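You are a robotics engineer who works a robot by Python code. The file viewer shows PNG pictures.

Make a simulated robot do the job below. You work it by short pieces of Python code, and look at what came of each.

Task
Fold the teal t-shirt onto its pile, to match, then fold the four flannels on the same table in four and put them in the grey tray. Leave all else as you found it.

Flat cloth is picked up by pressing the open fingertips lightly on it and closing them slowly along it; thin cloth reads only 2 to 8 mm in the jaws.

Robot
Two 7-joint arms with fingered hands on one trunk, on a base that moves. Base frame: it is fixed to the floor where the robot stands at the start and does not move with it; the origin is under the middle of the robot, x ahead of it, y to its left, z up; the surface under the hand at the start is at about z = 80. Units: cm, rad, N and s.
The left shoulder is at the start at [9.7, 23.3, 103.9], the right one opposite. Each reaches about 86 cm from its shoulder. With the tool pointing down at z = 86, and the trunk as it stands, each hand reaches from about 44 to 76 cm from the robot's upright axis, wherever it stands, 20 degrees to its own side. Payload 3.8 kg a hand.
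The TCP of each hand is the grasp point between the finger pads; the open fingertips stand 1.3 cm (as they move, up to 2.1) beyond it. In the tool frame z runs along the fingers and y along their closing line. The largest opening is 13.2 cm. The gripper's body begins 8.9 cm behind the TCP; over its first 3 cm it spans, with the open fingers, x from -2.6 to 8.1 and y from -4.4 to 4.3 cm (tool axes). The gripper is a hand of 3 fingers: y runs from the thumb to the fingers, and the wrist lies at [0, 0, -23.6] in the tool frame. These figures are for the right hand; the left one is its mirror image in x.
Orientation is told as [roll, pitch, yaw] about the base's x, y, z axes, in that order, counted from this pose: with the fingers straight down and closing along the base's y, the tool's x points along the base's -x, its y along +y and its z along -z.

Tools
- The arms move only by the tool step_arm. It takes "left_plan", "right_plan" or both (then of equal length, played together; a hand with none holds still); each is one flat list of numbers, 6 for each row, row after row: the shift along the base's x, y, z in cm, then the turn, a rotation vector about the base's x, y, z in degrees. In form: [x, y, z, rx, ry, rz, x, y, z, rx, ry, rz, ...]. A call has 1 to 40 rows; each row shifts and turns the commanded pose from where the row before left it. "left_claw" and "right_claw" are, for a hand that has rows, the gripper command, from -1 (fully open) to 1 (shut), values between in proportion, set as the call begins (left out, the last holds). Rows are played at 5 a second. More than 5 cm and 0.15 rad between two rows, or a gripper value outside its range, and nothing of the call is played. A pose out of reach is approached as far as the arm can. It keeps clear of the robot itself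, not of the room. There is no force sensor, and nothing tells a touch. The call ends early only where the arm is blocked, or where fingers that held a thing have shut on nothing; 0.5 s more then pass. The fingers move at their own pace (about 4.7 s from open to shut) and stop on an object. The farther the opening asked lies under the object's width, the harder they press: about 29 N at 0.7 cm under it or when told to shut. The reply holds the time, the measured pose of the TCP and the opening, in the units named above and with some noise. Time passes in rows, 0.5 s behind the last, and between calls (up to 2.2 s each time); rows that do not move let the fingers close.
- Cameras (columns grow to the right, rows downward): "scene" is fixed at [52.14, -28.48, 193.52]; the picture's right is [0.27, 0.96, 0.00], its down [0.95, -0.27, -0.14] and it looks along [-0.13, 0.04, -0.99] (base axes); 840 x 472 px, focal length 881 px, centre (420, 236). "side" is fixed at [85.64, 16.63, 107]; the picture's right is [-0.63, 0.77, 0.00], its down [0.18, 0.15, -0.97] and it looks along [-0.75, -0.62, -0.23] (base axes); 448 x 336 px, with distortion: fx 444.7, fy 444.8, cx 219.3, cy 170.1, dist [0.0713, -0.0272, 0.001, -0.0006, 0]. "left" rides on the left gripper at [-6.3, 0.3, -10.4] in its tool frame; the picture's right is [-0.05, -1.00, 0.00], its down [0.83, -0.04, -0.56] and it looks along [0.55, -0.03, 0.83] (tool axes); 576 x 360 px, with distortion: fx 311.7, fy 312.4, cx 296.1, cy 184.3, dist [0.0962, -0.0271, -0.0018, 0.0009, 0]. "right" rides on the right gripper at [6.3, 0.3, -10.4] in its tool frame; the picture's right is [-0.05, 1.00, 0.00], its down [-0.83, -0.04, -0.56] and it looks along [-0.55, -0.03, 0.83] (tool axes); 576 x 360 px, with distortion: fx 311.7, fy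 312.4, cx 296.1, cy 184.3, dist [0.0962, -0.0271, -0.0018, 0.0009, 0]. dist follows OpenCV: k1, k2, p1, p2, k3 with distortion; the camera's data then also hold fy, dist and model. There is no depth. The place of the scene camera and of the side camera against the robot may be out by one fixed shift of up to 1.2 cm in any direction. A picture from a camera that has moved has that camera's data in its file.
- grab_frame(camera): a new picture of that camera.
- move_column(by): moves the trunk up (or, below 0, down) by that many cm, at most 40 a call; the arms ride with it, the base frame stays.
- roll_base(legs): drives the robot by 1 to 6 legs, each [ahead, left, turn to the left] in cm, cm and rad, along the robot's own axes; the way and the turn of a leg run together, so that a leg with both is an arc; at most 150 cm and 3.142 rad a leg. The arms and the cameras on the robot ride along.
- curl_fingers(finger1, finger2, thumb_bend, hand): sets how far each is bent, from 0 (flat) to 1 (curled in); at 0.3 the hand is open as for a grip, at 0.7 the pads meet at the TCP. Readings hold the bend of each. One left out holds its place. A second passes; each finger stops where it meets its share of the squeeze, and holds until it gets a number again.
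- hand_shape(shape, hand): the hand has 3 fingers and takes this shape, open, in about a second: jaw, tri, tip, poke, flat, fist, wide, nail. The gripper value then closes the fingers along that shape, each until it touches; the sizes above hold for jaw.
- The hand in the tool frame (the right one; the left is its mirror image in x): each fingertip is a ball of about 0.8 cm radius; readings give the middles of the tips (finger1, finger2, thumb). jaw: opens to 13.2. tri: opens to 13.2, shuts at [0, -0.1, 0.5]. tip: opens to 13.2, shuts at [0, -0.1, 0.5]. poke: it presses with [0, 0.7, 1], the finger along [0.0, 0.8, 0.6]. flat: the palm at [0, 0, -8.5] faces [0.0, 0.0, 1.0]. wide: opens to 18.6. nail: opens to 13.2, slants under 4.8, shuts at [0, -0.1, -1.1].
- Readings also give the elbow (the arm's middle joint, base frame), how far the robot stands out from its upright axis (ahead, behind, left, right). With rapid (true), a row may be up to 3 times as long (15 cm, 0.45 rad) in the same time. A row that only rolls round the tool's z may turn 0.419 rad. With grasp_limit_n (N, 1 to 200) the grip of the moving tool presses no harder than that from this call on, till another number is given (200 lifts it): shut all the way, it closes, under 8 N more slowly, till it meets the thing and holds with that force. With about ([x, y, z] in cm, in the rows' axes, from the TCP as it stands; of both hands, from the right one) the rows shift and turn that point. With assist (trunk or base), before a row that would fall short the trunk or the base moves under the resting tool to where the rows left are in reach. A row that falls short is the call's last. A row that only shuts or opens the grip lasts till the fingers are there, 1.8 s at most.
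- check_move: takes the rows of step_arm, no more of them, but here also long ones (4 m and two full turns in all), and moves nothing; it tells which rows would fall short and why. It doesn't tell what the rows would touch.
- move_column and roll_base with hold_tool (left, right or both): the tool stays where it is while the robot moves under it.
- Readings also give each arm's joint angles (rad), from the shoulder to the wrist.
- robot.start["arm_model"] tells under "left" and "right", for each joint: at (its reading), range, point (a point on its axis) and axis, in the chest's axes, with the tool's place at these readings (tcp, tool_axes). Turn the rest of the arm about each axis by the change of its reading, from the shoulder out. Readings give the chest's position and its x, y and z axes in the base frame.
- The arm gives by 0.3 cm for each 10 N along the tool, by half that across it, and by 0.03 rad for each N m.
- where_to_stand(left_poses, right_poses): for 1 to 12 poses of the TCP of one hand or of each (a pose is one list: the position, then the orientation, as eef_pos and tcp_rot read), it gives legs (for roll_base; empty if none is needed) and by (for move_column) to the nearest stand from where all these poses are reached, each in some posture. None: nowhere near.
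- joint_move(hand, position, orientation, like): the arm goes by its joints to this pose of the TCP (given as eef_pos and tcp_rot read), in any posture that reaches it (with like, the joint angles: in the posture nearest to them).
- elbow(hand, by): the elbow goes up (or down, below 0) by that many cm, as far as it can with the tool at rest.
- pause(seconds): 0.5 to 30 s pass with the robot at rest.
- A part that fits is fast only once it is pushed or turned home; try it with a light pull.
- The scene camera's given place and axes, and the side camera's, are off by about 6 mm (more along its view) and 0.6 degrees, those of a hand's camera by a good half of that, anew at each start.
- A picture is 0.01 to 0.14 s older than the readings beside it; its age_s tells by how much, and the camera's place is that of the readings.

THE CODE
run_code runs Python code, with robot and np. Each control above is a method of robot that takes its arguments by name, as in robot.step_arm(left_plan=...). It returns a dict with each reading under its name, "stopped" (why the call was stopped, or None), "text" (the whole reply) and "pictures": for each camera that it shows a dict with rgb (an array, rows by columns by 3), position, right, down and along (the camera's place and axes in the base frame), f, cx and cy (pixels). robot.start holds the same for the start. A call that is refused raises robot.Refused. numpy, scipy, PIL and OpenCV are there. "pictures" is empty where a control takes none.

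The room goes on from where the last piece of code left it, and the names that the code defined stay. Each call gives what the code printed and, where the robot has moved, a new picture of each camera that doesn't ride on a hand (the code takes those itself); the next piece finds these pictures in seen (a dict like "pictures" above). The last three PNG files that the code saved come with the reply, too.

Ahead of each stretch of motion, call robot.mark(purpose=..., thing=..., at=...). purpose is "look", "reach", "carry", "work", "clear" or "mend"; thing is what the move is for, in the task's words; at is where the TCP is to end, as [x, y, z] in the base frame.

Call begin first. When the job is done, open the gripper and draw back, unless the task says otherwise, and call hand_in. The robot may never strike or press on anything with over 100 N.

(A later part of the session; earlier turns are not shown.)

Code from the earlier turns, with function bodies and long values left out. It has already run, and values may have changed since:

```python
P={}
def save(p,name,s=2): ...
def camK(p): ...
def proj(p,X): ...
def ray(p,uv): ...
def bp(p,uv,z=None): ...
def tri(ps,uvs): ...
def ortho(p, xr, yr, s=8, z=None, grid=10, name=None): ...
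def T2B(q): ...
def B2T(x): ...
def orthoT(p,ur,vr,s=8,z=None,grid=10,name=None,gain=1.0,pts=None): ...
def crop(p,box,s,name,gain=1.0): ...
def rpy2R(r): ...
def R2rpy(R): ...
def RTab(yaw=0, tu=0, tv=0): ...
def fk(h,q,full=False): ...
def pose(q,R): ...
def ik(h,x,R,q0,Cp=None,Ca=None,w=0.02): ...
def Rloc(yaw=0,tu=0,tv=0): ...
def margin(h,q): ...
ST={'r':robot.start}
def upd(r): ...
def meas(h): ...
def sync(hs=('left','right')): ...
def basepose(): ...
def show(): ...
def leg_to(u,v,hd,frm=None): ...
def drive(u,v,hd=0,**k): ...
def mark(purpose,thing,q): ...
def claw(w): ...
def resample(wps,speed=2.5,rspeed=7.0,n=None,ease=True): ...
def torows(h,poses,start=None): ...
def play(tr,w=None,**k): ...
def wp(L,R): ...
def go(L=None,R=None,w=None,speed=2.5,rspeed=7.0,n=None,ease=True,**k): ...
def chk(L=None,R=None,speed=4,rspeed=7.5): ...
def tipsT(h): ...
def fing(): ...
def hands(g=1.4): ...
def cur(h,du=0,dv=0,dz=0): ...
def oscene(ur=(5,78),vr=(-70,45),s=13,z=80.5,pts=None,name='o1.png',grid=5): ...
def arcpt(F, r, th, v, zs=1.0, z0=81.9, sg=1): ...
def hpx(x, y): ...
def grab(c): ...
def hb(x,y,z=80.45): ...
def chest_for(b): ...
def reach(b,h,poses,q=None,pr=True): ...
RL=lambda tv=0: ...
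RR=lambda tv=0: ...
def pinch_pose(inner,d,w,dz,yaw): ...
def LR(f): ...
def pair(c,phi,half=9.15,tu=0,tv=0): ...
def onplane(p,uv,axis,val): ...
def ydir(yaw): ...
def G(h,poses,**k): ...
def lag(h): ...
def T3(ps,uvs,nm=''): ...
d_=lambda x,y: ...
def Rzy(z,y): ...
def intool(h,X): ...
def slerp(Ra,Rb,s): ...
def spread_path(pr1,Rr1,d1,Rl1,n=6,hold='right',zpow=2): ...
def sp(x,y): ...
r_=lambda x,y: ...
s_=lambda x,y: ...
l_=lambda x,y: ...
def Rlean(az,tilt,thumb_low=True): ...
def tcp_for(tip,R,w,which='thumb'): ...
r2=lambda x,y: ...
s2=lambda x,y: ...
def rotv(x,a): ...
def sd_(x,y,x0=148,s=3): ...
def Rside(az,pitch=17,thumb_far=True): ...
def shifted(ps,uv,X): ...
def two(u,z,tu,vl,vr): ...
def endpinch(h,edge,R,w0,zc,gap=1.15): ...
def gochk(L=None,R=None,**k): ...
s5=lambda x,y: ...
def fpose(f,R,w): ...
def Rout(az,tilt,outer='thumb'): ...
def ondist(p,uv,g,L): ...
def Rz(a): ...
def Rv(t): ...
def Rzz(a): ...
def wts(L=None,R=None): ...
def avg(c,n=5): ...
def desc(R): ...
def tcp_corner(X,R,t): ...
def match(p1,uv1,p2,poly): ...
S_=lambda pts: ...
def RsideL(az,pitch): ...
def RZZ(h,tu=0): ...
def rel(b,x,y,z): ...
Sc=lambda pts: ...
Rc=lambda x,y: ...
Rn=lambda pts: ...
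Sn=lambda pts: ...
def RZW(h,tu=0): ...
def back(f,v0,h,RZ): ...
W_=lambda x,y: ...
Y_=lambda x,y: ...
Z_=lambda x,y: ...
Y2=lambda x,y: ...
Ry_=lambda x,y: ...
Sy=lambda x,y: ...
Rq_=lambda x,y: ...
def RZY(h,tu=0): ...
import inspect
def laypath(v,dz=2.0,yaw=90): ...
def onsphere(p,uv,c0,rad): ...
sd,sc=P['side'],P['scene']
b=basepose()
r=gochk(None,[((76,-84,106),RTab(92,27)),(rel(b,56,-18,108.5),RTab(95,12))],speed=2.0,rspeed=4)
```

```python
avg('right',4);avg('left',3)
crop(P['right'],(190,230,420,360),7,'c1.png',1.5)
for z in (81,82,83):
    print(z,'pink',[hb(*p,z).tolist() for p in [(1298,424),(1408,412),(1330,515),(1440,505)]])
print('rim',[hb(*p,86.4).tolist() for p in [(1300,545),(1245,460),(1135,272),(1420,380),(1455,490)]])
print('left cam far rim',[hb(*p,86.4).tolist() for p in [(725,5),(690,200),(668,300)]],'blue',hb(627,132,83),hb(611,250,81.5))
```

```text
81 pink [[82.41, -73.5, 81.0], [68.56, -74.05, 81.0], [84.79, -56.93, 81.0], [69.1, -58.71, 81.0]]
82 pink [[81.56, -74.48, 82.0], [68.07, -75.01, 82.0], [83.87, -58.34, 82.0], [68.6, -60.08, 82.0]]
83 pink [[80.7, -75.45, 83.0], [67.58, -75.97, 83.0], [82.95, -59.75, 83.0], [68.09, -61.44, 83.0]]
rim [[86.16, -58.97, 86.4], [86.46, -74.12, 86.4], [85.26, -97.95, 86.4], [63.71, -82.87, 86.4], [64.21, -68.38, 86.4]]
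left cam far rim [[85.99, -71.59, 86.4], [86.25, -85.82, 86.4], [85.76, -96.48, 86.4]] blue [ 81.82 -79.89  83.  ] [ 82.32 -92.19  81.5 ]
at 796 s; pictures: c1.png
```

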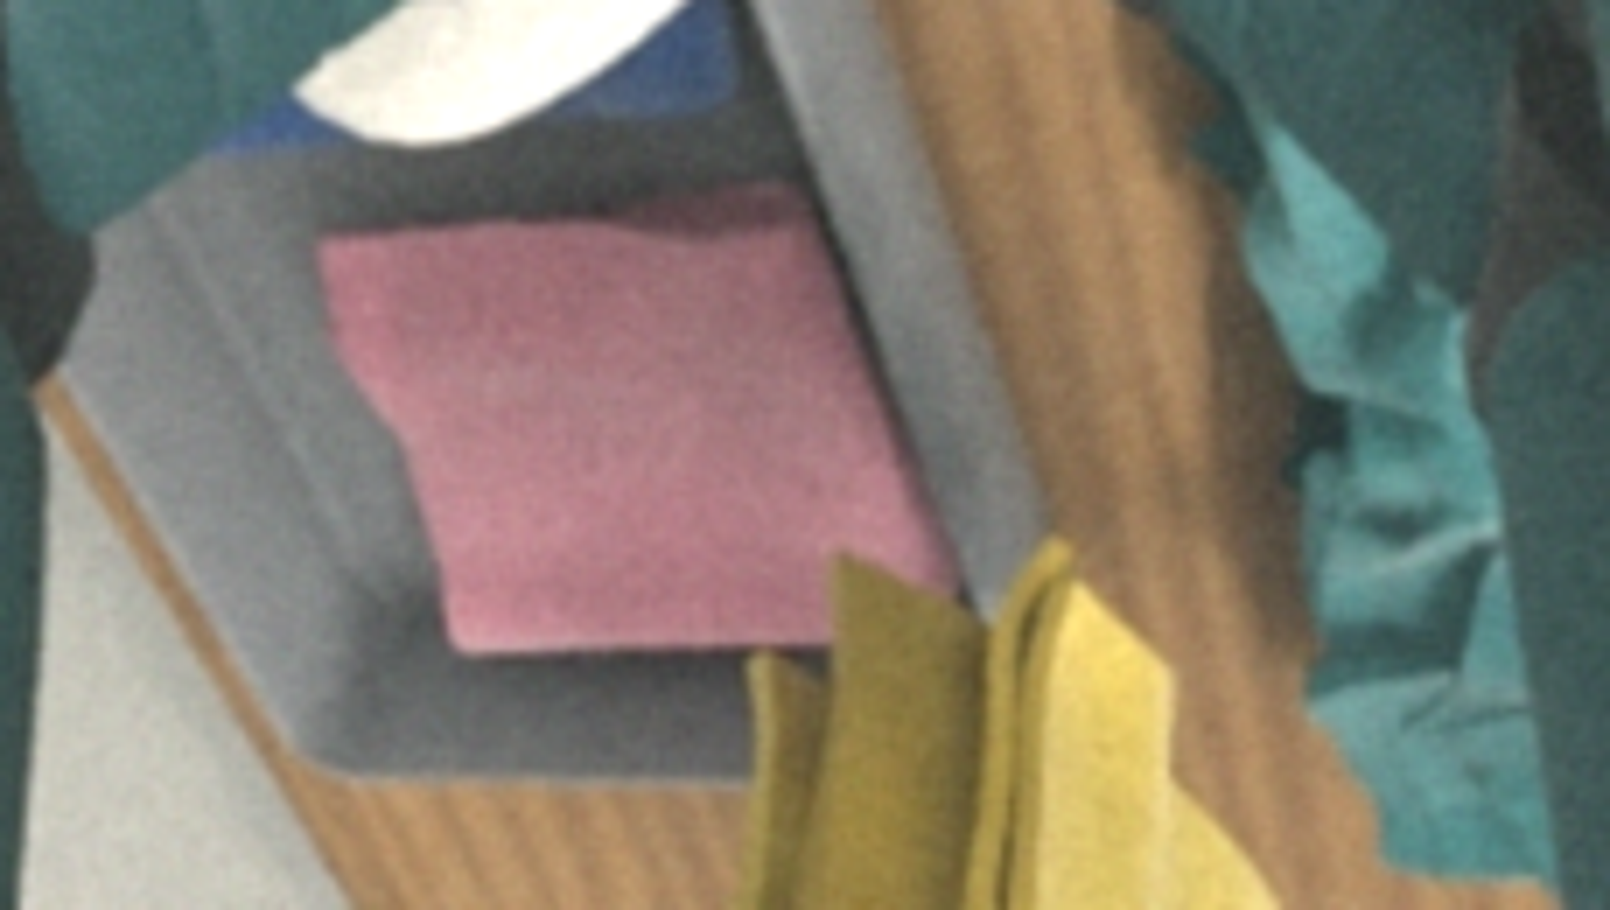

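```python
Lp=[((72,-69.5,104.5),RTab(86,28)),((80.5,-68.2,100.2),RTab(90,34)),((83.8,-68,98.2),RTab(90,37))]
r=gochk(Lp,None,speed=2.0,rspeed=4)
show()
print(ST['r']['left_fingertips'],ST['r']['right_fingertips'])
hands(1.3)
avg('right',3)
crop(P['right'],(130,230,380,360),6,'c1.png',1.5)
```

```text
every row is in reach
left fingertips at the last pose, as now bent (base frame): [[57.5, -90.0, 97.5], [56.9, -92.3, 97.6], [58.5, -91.5, 98.7]]
left [ 83.77 -67.92  98.16] cmd [ 83.8 -68.   98.2] z [ 0.6 -0.  -0.8] y [-0.8  0.  -0.6] w 1.02 q [ 1.6   0.53 -1.01  0.54 -2.15  1.05  0.56]
right [  54.13 -105.02  108.54] cmd [  54.14 -105.06  108.52] z [ 0.19 -0.07 -0.98] y [-0.95  0.25 -0.21] w 0.0 q [ 2.16  1.   -1.8   1.49 -1.24  1.32  0.93]
base [  1.8 -77.5  -9.9] t 799.6 chest [-23.7, -73.94, 117.37]
[[-1.22, 0.8, 0.3], [1.23, 0.66, 0.34], [-0.03, -1.07, 0.19]] [[1.2, 0.74, 0.36], [-1.29, 0.73, 0.51], [0.07, -0.73, 0.44]]
at 801 s; pictures: scene, side, hands.png, c1.png
```

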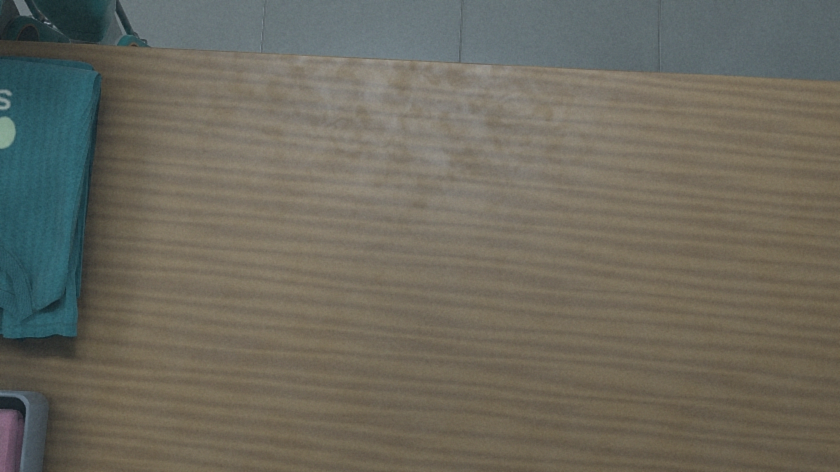

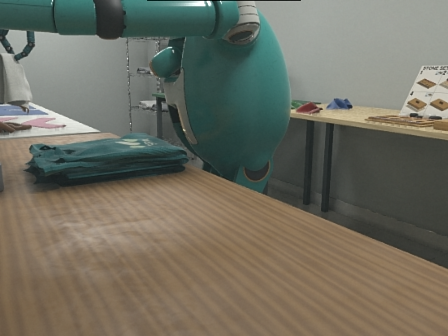

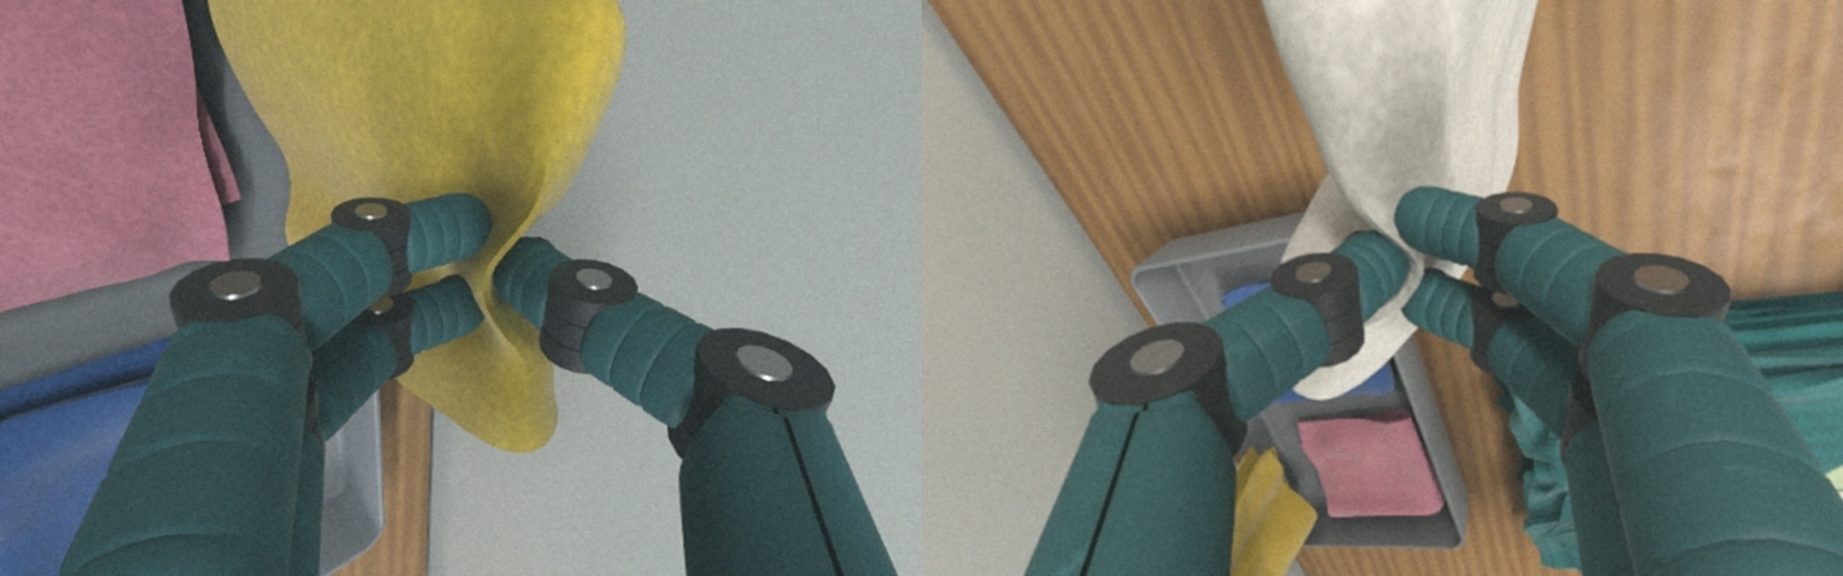

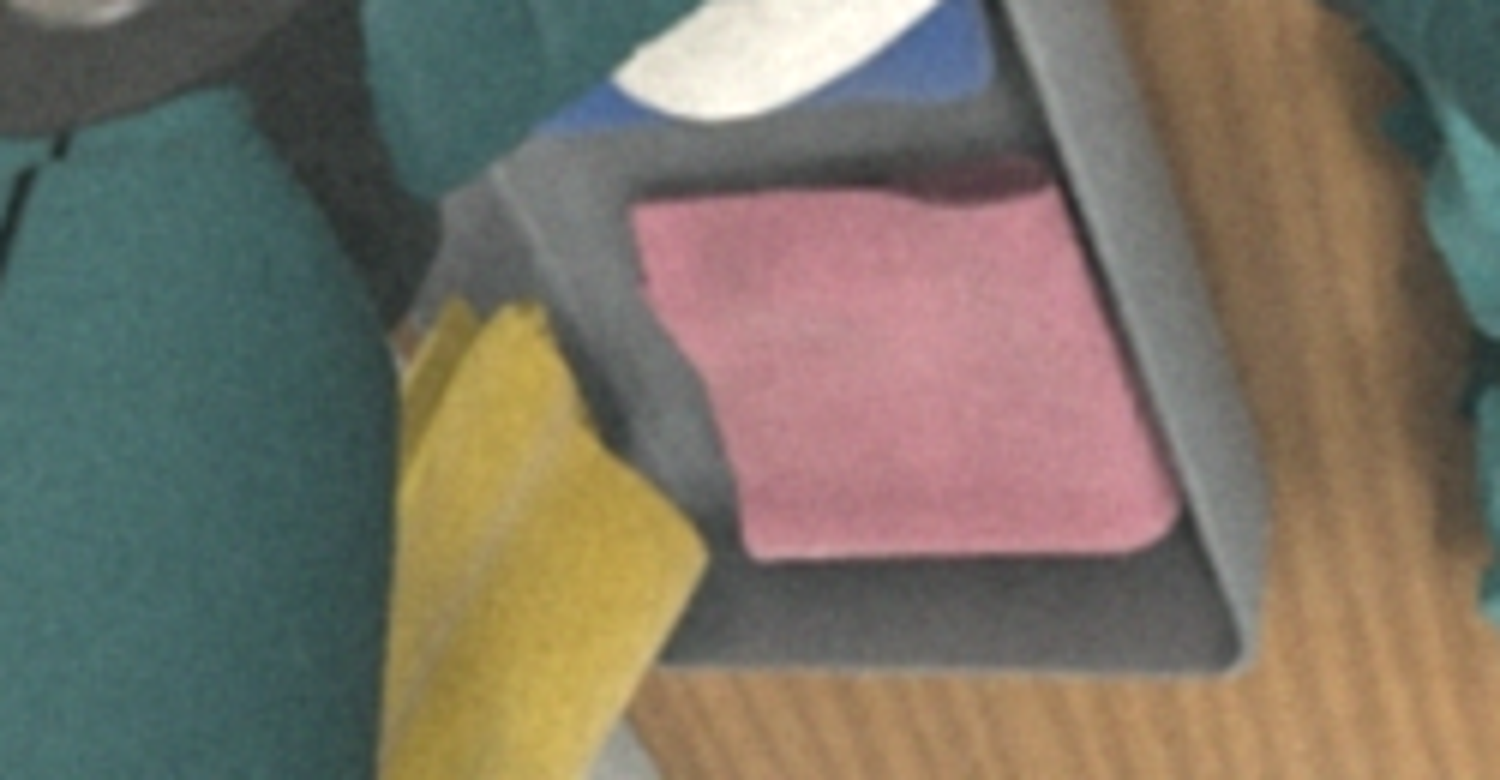

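```python
print([onplane(P['right'],(219.2,280.8),2,z).tolist() for z in (84.5,85.5)],[onplane(P['right'],(247.5,322.5),2,z).tolist() for z in (84.5,85.5)])
Lp=[((83.3,-68,96.0),RTab(90,38)),((81.6,-68,94.0),RTab(90,39)),((77.6,-68,91.4),RTab(90,39)),((73.3,-68,88.9),RTab(90,37)),((70.8,-68,88.2),RTab(90,36))]
r=gochk(Lp,None,speed=1.3,rspeed=4)
show()
print(ST['r']['left_fingertips'],ST['r']['right_fingertips'])
hands(1.3)
avg('right',3)
crop(P['right'],(170,230,400,360),6,'c1.png',1.5)
```

```text
[[84.2, -73.4, 84.5], [83.2, -74.5, 85.5]] [[83.3, -61.7, 84.5], [82.4, -63.1, 85.5]]
every row is in reach
left fingertips at the last pose, as now bent (base frame): [[45.3, -85.8, 87.5], [44.5, -88.1, 87.5], [46.2, -87.4, 88.7]]
left [ 70.8  -68.    88.15] cmd [ 70.8 -68.   88.2] z [ 0.59  0.   -0.81] y [-0.81  0.   -0.59] w 1.02 q [ 1.26  0.82 -1.08  1.45 -2.39  1.2   1.14]
right [  54.13 -105.04  108.52] cmd [  54.14 -105.06  108.52] z [ 0.19 -0.07 -0.98] y [-0.95  0.25 -0.21] w 0.0 q [ 2.16  1.   -1.8   1.49 -1.24  1.32  0.93]
base [  1.8 -77.5  -9.9] t 804.4 chest [-23.71, -73.94, 117.37]
[[-1.22, 0.8, 0.3], [1.17, 0.64, 0.19], [-0.03, -1.07, 0.19]] [[1.2, 0.74, 0.36], [-1.29, 0.73, 0.51], [0.07, -0.73, 0.44]]
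at 805 s; pictures: scene, side, hands.png, c1.png
```

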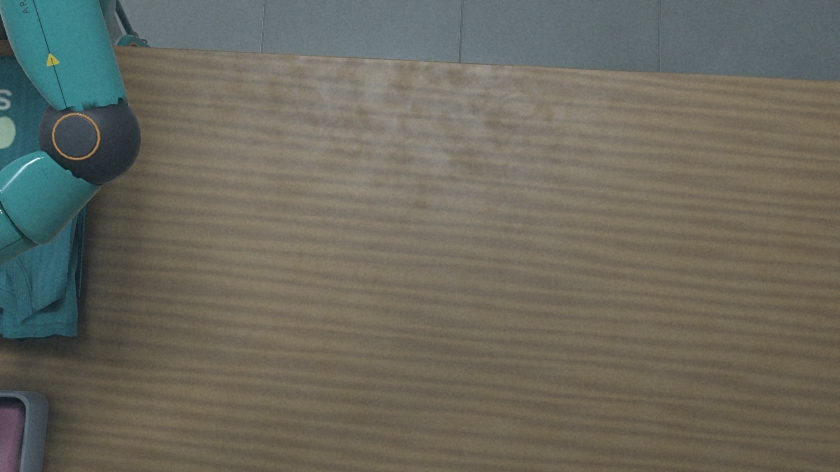

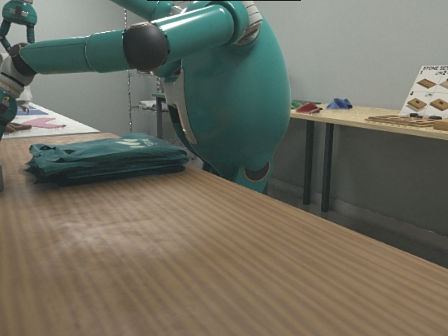

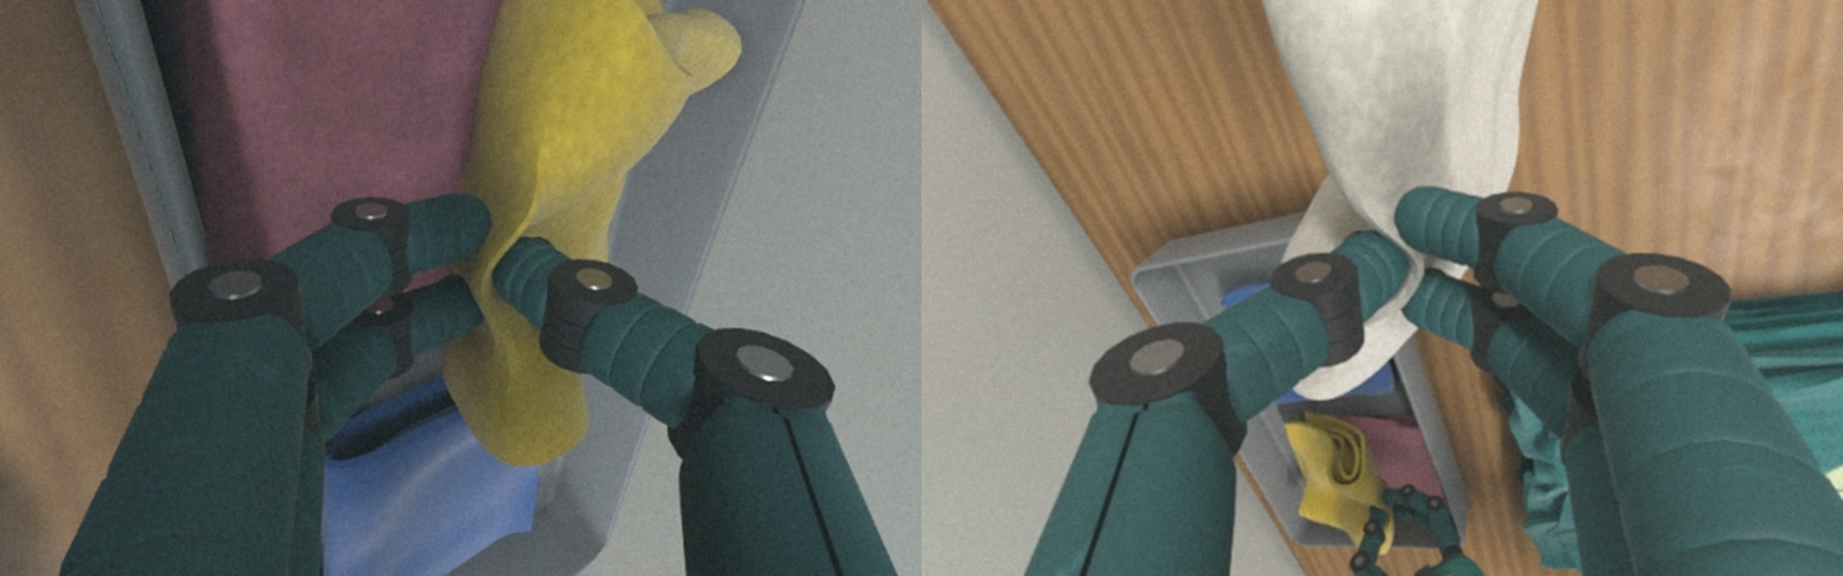

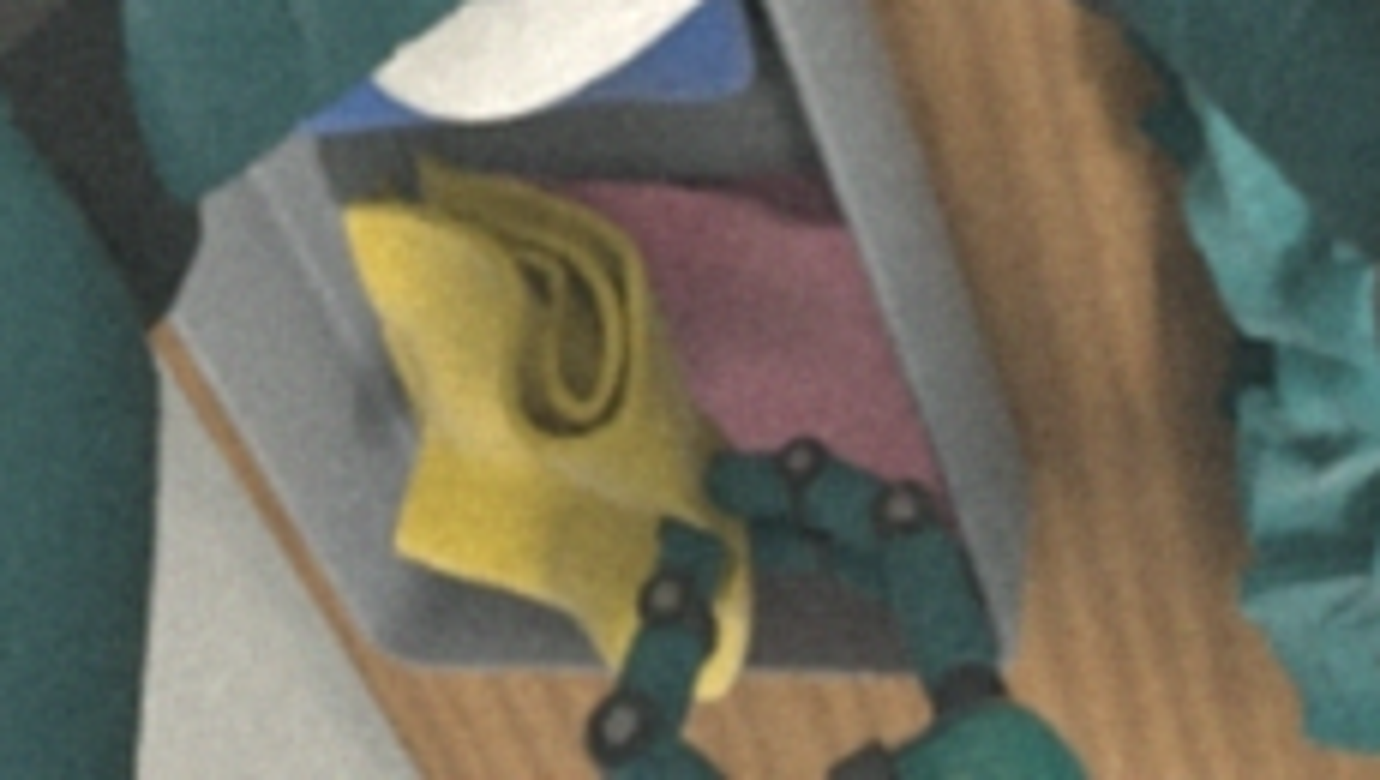

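```python
pr=P['right'];pl=P['left']
for nm,uv in [('lower open',(240,256.7)),('upper open',(227.5,264.5)),('upper fold corner',(236.3,321.3)),('bend base',(170+630/6,230+235/6))]:
    print(nm,[onplane(pr,uv,2,z).tolist() for z in (82.3,83.3,84.5,86)])
T3([pr,pl],[(266.7,302),hpx(520,466)[1]],'ridge open end')
T3([pr,pl],[(236.3,321.3),hpx(740,40)[1]],'upper fold corner')
print('pink/yellow base line',hb(500,0,82.8),hb(475,130,82.5),hb(462,190,82.5),hb(445,380,82.3))
print('near rim',hb(90,0,86.4),hb(190,250,86.4),hb(130,0,86.4),hb(205,240,86.4))
avg('left',3);crop(P['left'],(200,0,500,300),3.5,'c1.png',1.7)
```

```text
lower open [[79.5, -76.6, 82.3], [78.7, -77.6, 83.3], [77.7, -78.7, 84.5], [76.5, -80.1, 86.0]]
upper open [[82.8, -75.0, 82.3], [81.9, -76.0, 83.3], [80.8, -77.2, 84.5], [79.5, -78.6, 86.0]]
upper fold corner [[87.9, -59.0, 82.3], [86.9, -60.4, 83.3], [85.7, -62.1, 84.5], [84.1, -64.2, 86.0]]
bend base [[74.0, -73.1, 82.3], [73.4, -74.1, 83.3], [72.6, -75.3, 84.5], [71.6, -76.8, 86.0]]
ridge open end [ 72.3 -74.5  89.8] [0.49 0.49]
upper fold corner [ 84.3 -63.9  85.6] [0.15 0.15]
pink/yellow base line [ 75.3 -62.8  82.8] [ 74.84 -66.48  82.5 ] [ 74.39 -68.51  82.5 ] [ 73.98 -77.69  82.3 ]
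near rim [ 65.07 -62.6   86.4 ] [ 65.28 -66.57  86.4 ] [ 65.54 -62.58  86.4 ] [ 65.57 -66.43  86.4 ]
at 805 s; pictures: c1.png
```

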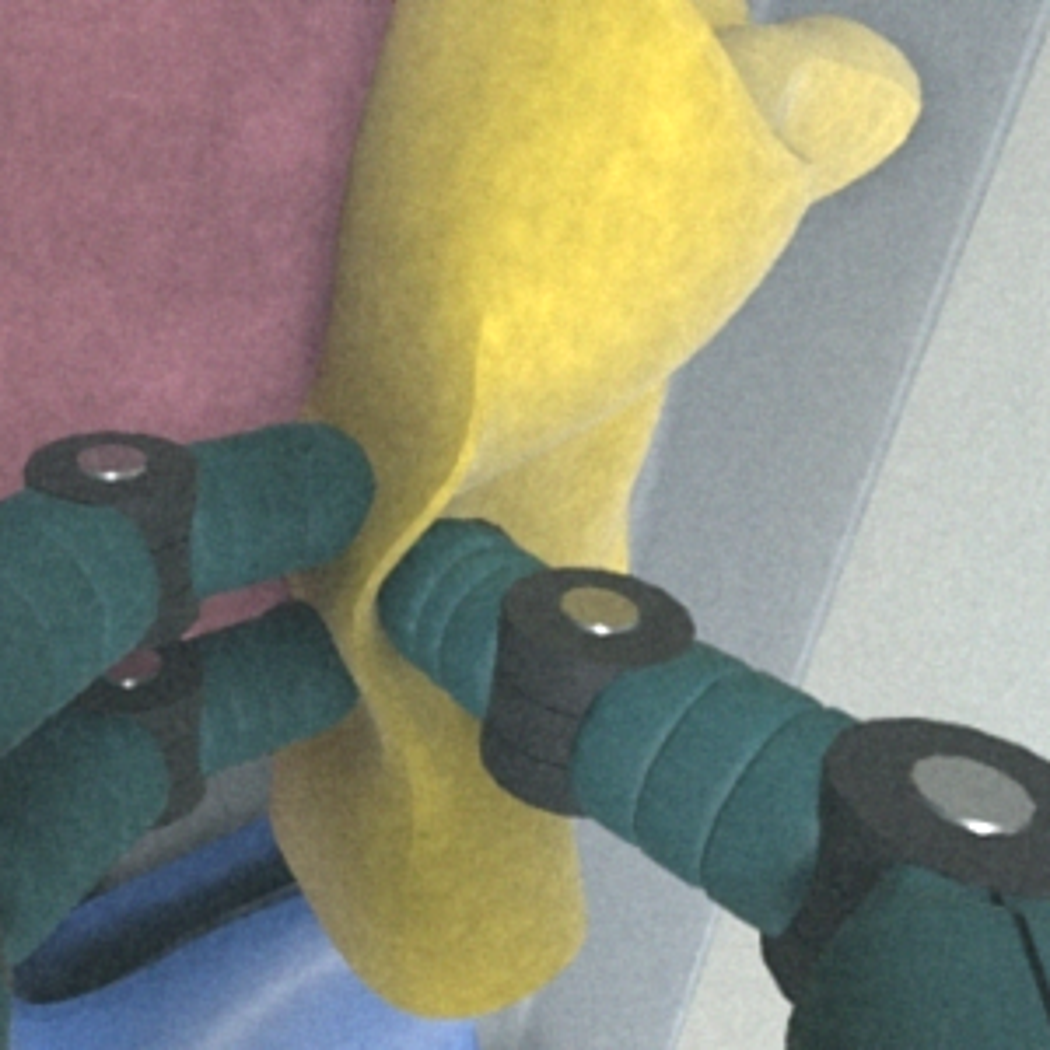

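```python
mark('clear','yellow flannel',(66,-66,103))
go([((70.3,-68,88.3),RTab(90,33))],None,n=2,ease=False)
go([((70.8,-68,88.9),RTab(90,33))],None,w={'left':3.0},n=6)
r=gochk([((66.8,-68,92.0),RTab(90,33)),((66,-66.5,98),RTab(90,26)),((68,-64.5,104),RTab(90,18))],None,speed=1.8,rspeed=4)
show()
print(ST['r']['right_fingertips'])
hands(1.3)
avg('right',3)
crop(P['right'],(170,230,400,360),6,'c1.png',1.5)
```

```text
every row is in reach
left fingertips at the last pose, as now bent (base frame): [[42.2, -81.1, 102.7], [41.4, -83.4, 102.8], [46.0, -83.7, 104.4]]
left [ 67.98 -64.59 103.92] cmd [ 68.  -64.5 104. ] z [ 0.31 -0.   -0.95] y [-0.95  0.   -0.31] w 2.94 q [ 1.53  0.92 -0.92  1.32 -1.89  1.62  0.84]
right [  54.14 -105.04  108.52] cmd [  54.14 -105.06  108.52] z [ 0.19 -0.07 -0.98] y [-0.95  0.25 -0.21] w 0.0 q [ 2.16  1.   -1.8   1.49 -1.24  1.32  0.93]
base [  1.8 -77.5  -9.9] t 811.2 chest [-23.71, -73.95, 117.37]
[[1.2, 0.74, 0.36], [-1.29, 0.73, 0.51], [0.07, -0.73, 0.44]]
at 811 s; pictures: scene, side, hands.png, c1.png
```

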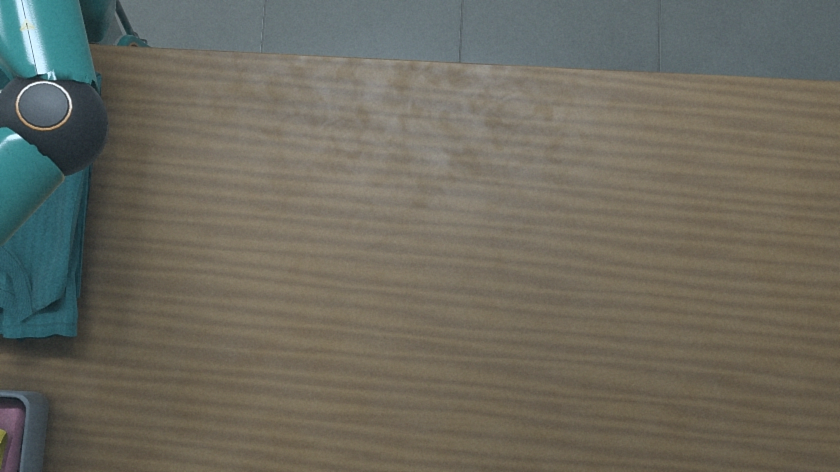

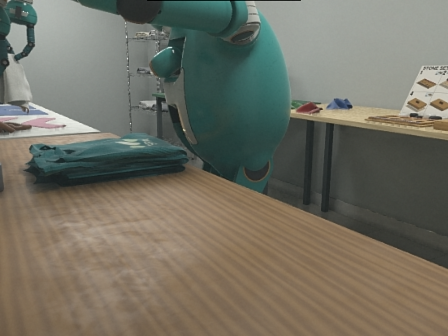

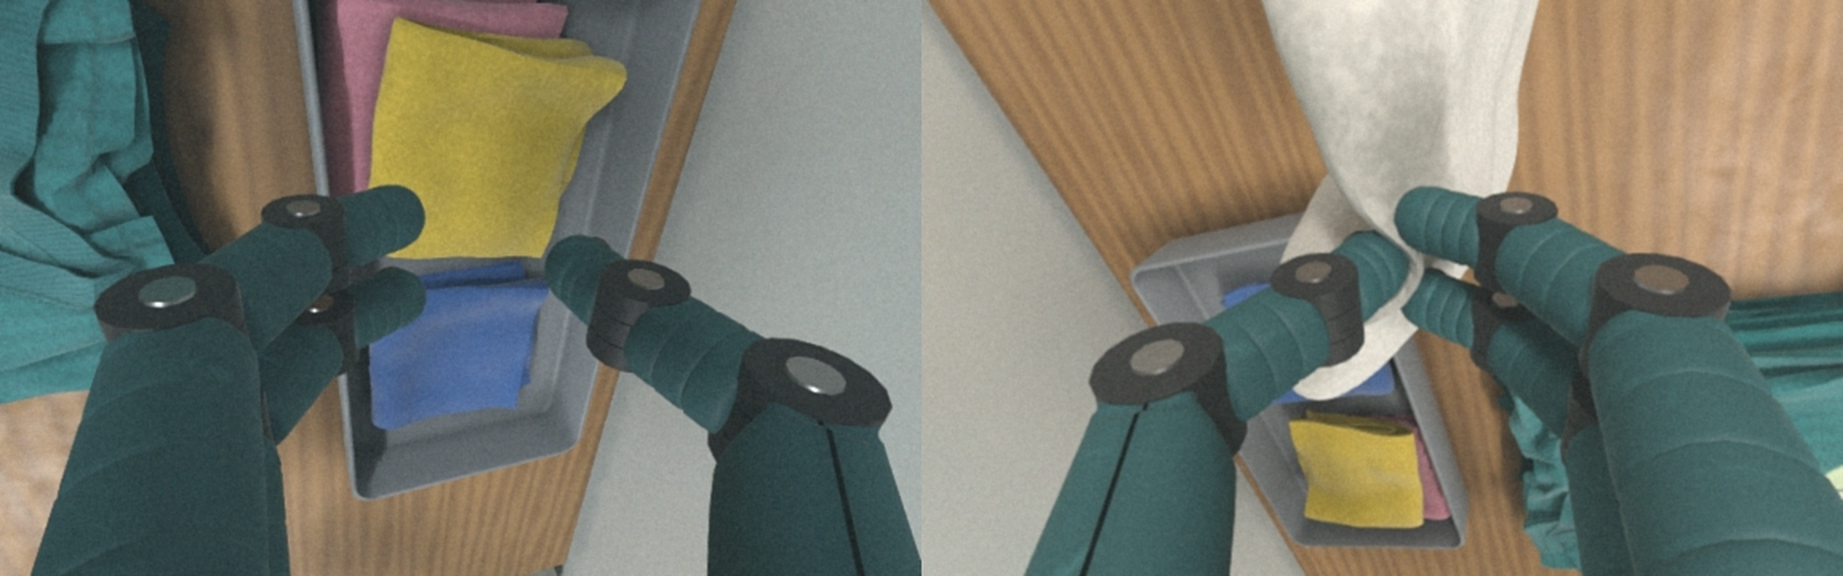

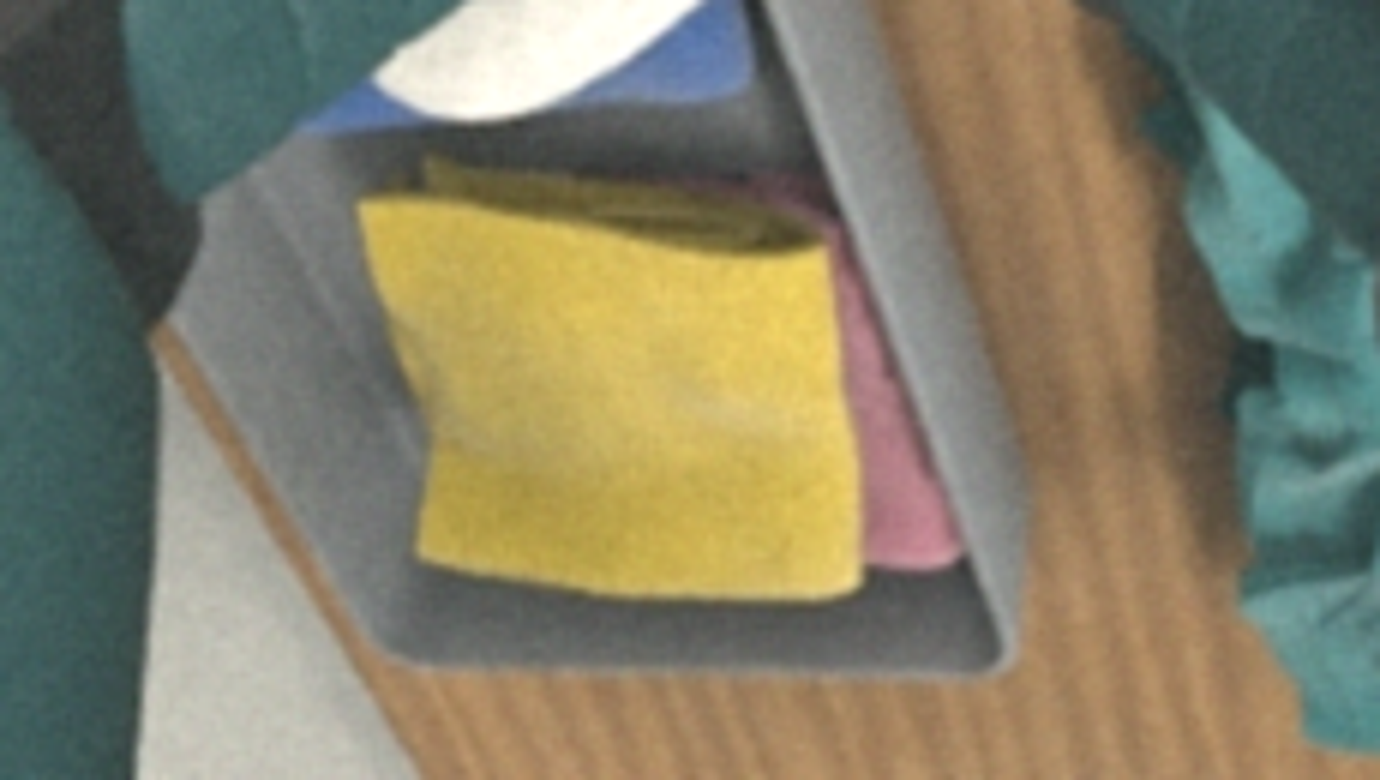

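```python
avg('left',4);pr=P['right'];pl=P['left']
R_=lambda x,y:(170+x/6,230+y/6)
T3([pr,pl],[R_(418,555),hpx(626,70)[1]],'upper fold corner')
T3([pr,pl],[R_(860,590),hpx(396,18)[1]],'centre corner')
T3([pr,pl],[R_(828,243),hpx(383,255)[1]],'ridge open end')
T3([pr,pl],[R_(360,203),hpx(545,257)[1]],'upper open corner')
T3([pr,pl],[R_(958,555),hpx(325,0)[1]],'pink near-left?')
crop(pl,(180,0,420,320),4,'c1.png',1.6)
avg('side',4);crop(P['side'],(0,20,90,140),8,'c2.png',1.4)
```

```text
upper fold corner [ 83.5 -63.7  85.7] [0.24 0.24]
centre corner [ 69.8 -61.2  85.3] [0.05 0.05]
ridge open end [ 67.8 -74.5  84.5] [0.68 0.68]
upper open corner [ 80.7 -76.8  84. ] [0.01 0.01]
pink near-left? [ 66.8 -60.8  83.9] [0.26 0.26]
at 811 s; pictures: c1.png, c2.png
```

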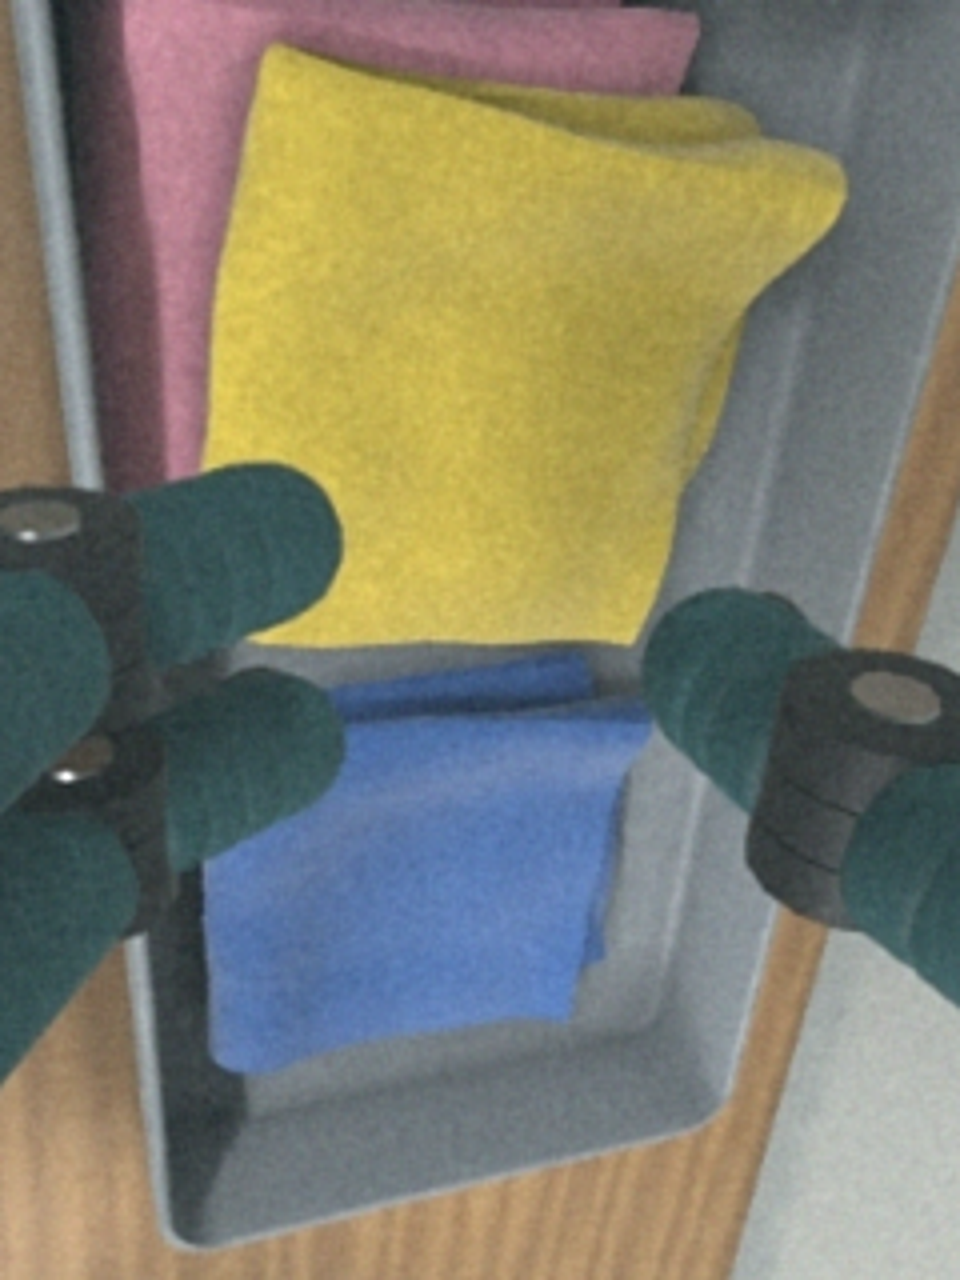

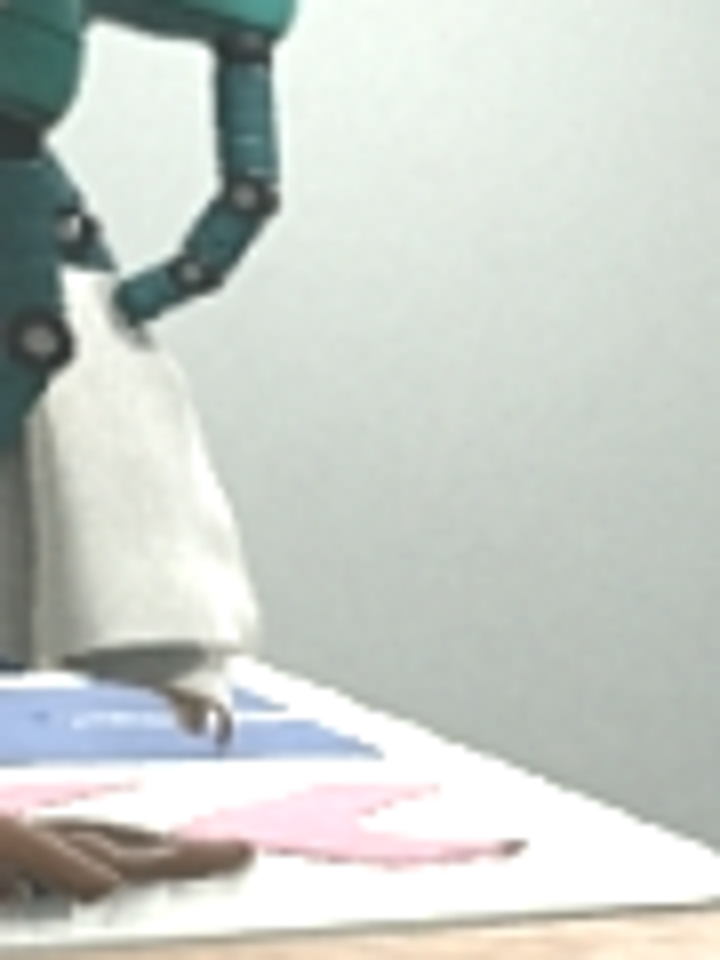

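```python
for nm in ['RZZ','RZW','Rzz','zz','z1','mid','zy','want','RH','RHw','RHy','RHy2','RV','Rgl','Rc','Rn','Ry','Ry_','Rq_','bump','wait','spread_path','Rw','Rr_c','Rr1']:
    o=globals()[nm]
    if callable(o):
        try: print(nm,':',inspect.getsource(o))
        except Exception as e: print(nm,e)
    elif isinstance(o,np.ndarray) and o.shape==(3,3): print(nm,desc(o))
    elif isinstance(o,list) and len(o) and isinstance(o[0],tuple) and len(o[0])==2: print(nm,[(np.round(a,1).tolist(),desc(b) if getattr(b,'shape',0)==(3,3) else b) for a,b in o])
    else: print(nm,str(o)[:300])
```

```text
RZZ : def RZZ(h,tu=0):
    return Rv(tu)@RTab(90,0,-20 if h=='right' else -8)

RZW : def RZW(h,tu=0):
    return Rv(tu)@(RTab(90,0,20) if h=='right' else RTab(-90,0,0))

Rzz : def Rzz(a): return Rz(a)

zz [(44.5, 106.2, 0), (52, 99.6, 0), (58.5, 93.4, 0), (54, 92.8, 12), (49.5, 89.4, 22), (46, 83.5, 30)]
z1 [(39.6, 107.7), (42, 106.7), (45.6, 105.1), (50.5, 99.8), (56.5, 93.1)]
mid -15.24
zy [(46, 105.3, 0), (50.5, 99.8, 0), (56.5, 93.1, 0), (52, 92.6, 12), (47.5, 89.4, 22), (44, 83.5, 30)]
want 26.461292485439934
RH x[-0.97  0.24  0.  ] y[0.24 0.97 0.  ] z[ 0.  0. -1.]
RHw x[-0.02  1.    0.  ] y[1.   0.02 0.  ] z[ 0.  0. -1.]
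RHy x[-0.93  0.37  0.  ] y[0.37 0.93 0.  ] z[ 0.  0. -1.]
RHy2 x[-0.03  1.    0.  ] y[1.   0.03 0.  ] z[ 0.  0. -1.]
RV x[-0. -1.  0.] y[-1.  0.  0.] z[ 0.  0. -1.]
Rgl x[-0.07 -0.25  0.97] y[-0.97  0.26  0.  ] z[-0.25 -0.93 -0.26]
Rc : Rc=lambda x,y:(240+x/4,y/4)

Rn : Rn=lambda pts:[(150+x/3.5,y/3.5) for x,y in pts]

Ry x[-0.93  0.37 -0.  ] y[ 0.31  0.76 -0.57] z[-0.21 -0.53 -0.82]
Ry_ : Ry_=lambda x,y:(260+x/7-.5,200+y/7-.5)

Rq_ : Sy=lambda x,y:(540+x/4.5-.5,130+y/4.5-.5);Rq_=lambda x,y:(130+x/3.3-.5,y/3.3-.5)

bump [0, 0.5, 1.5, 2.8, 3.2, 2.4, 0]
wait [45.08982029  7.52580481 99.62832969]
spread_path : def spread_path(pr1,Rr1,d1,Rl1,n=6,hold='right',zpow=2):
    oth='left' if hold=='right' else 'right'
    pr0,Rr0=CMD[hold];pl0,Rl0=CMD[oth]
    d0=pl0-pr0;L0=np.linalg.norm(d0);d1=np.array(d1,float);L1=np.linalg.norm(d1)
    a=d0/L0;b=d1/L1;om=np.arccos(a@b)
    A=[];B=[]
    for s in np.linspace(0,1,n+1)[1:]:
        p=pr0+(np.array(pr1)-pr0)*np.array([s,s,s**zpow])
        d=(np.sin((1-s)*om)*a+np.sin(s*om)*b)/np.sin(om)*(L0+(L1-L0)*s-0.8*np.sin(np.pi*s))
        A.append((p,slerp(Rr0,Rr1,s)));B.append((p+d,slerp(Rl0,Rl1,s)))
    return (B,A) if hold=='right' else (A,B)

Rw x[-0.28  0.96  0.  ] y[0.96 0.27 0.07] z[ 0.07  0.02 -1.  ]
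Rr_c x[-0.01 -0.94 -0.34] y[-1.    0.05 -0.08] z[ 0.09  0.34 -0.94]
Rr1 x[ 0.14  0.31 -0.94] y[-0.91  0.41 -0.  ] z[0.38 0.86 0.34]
at 811 s; pictures: none, as the robot has not moved
```

```python
b=(-0.8,-12,0)
print(leg_to(*b))
reach(b,'right',[(rel(b,56,-18,108.5),RTab(95,12)),((53,-24,110),RTab(170,6)),((50,-17,110),RTab(250,0))])
reach(b,'left',[(rel(b,63,24,104),RTab(90,18)),((50,10,103),RTab(80,10,-35)),((43,2,100),RsideL(-70,15)),((49,-12,96.5),RsideL(-70,10)),((50,-3,112),RTab(90,0,-35)),((50,0,119),RTab(90,0,-35))]);
```

```text
[-8.219786827397499, 65.16287828990846, 0.1725633025521337]
r [ 55. -30. 108.] err 0.00 marg 0.71 [ 2.15  1.03 -1.77  1.51 -1.24  1.3   0.76] elbow [ 28. -50. 134.]
r [ 53 -24 110] err 0.00 marg 0.53 [ 2.1   0.89 -1.61  1.42 -1.2   1.48 -0.47] elbow [ 30. -46. 133.]
r [ 50 -17 110] err 0.00 marg 0.39 [ 2.05  0.72 -1.45  1.33 -1.2   1.62 -1.75] elbow [ 33. -41. 131.]
l [ 62.  12. 104.] err 0.00 marg 0.41 [ 1.52  0.94 -0.91  1.32 -1.85  1.59  0.66] elbow [ 31.  28. 119.]
l [ 50  10 103] err 0.00 marg 0.59 [ 1.    1.17 -0.44  1.71 -1.37  1.42  0.55] elbow [ 22.  37. 112.]
l [ 43   2 100] err 0.00 marg 0.46 [ 0.36  0.98 -0.16  2.05 -1.21  0.81  0.7 ] elbow [10. 38. 99.]
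l [ 49. -12.  96.] err 0.00 marg 0.68 [ 0.65  0.69 -0.54  1.83 -1.46  0.6   0.76] elbow [19. 29. 95.]
l [ 50  -3 112] err 0.00 marg 0.41 [ 1.43  0.91 -0.62  1.53 -1.31  1.6   0.96] elbow [ 31.  28. 117.]
l [ 50   0 119] err 0.00 marg 0.27 [ 1.56  0.95 -0.58  1.41 -1.23  1.73  0.94] elbow [ 31.  28. 121.]
at 811 s; pictures: none, as the robot has not moved
```

```python
mark('mend','white flannel',(50,-17,111))
drive(-0.8,-12,0)
show()
Rp=[((53,-24,110),RTab(170,5)),((50,-17,111),RTab(250,0))]
Lp=[((52,10,104),RTab(80,10,-35)),((43.5,3,101),RsideL(-70,17))]
r=gochk(Lp,Rp,speed=2.5,rspeed=7)
show()
print(ST['r']['right_fingertips'])
hands(1.3)
avg('side',3);crop(P['side'],(60,0,300,200),5,'c3.png',1.4)
```

```text
left [ 61.74  13.38 104.01] cmd [ 61.74  13.38 104.01] z [ 0.3   0.05 -0.95] y [-0.94 -0.17 -0.31] w 2.94 q [ 1.53  0.92 -0.92  1.32 -1.89  1.62  0.84]
right [ 55.37 -28.93 108.55] cmd [ 55.37 -28.93 108.55] z [ 0.2  -0.04 -0.98] y [-0.98  0.07 -0.21] w 0.0 q [ 2.16  1.   -1.8   1.49 -1.24  1.32  0.93]
base [ -1.  -11.4   0.6] t 817.8 chest [-5.16, -10.35, 117.36]
every row is in reach
left fingertips at the last pose, as now bent (base frame): [[39.9, -11.4, 99.7], [39.9, -12.0, 102.0], [44.6, -11.4, 100.9]]
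right fingertips at the last pose, as now bent (base frame): [[43.2, -31.7, 110.6], [41.6, -33.5, 110.5], [41.3, -31.8, 110.6]]
left [ 43.49   3.05 101.01] cmd [ 43.5   3.  101. ] z [ 0.32 -0.9  -0.29] y [-0.94 -0.34  0.  ] w 2.94 q [ 0.45  1.11 -0.28  2.03 -1.12  0.74  0.69]
right [ 49.95 -17.03 110.93] cmd [ 50. -17. 111.] z [-0.  0. -1.] y [ 0.94 -0.34 -0.  ] w 0.0 q [ 2.05  0.74 -1.44  1.32 -1.19  1.64 -1.76]
base [ -1.  -11.4   0.6] t 823.9 chest [-5.19, -10.38, 117.38]
[[1.23, 0.69, 0.58], [-1.37, 0.52, 0.56], [0.0, -0.71, 0.3]]
at 825 s; pictures: scene, side, hands.png, c3.png
```

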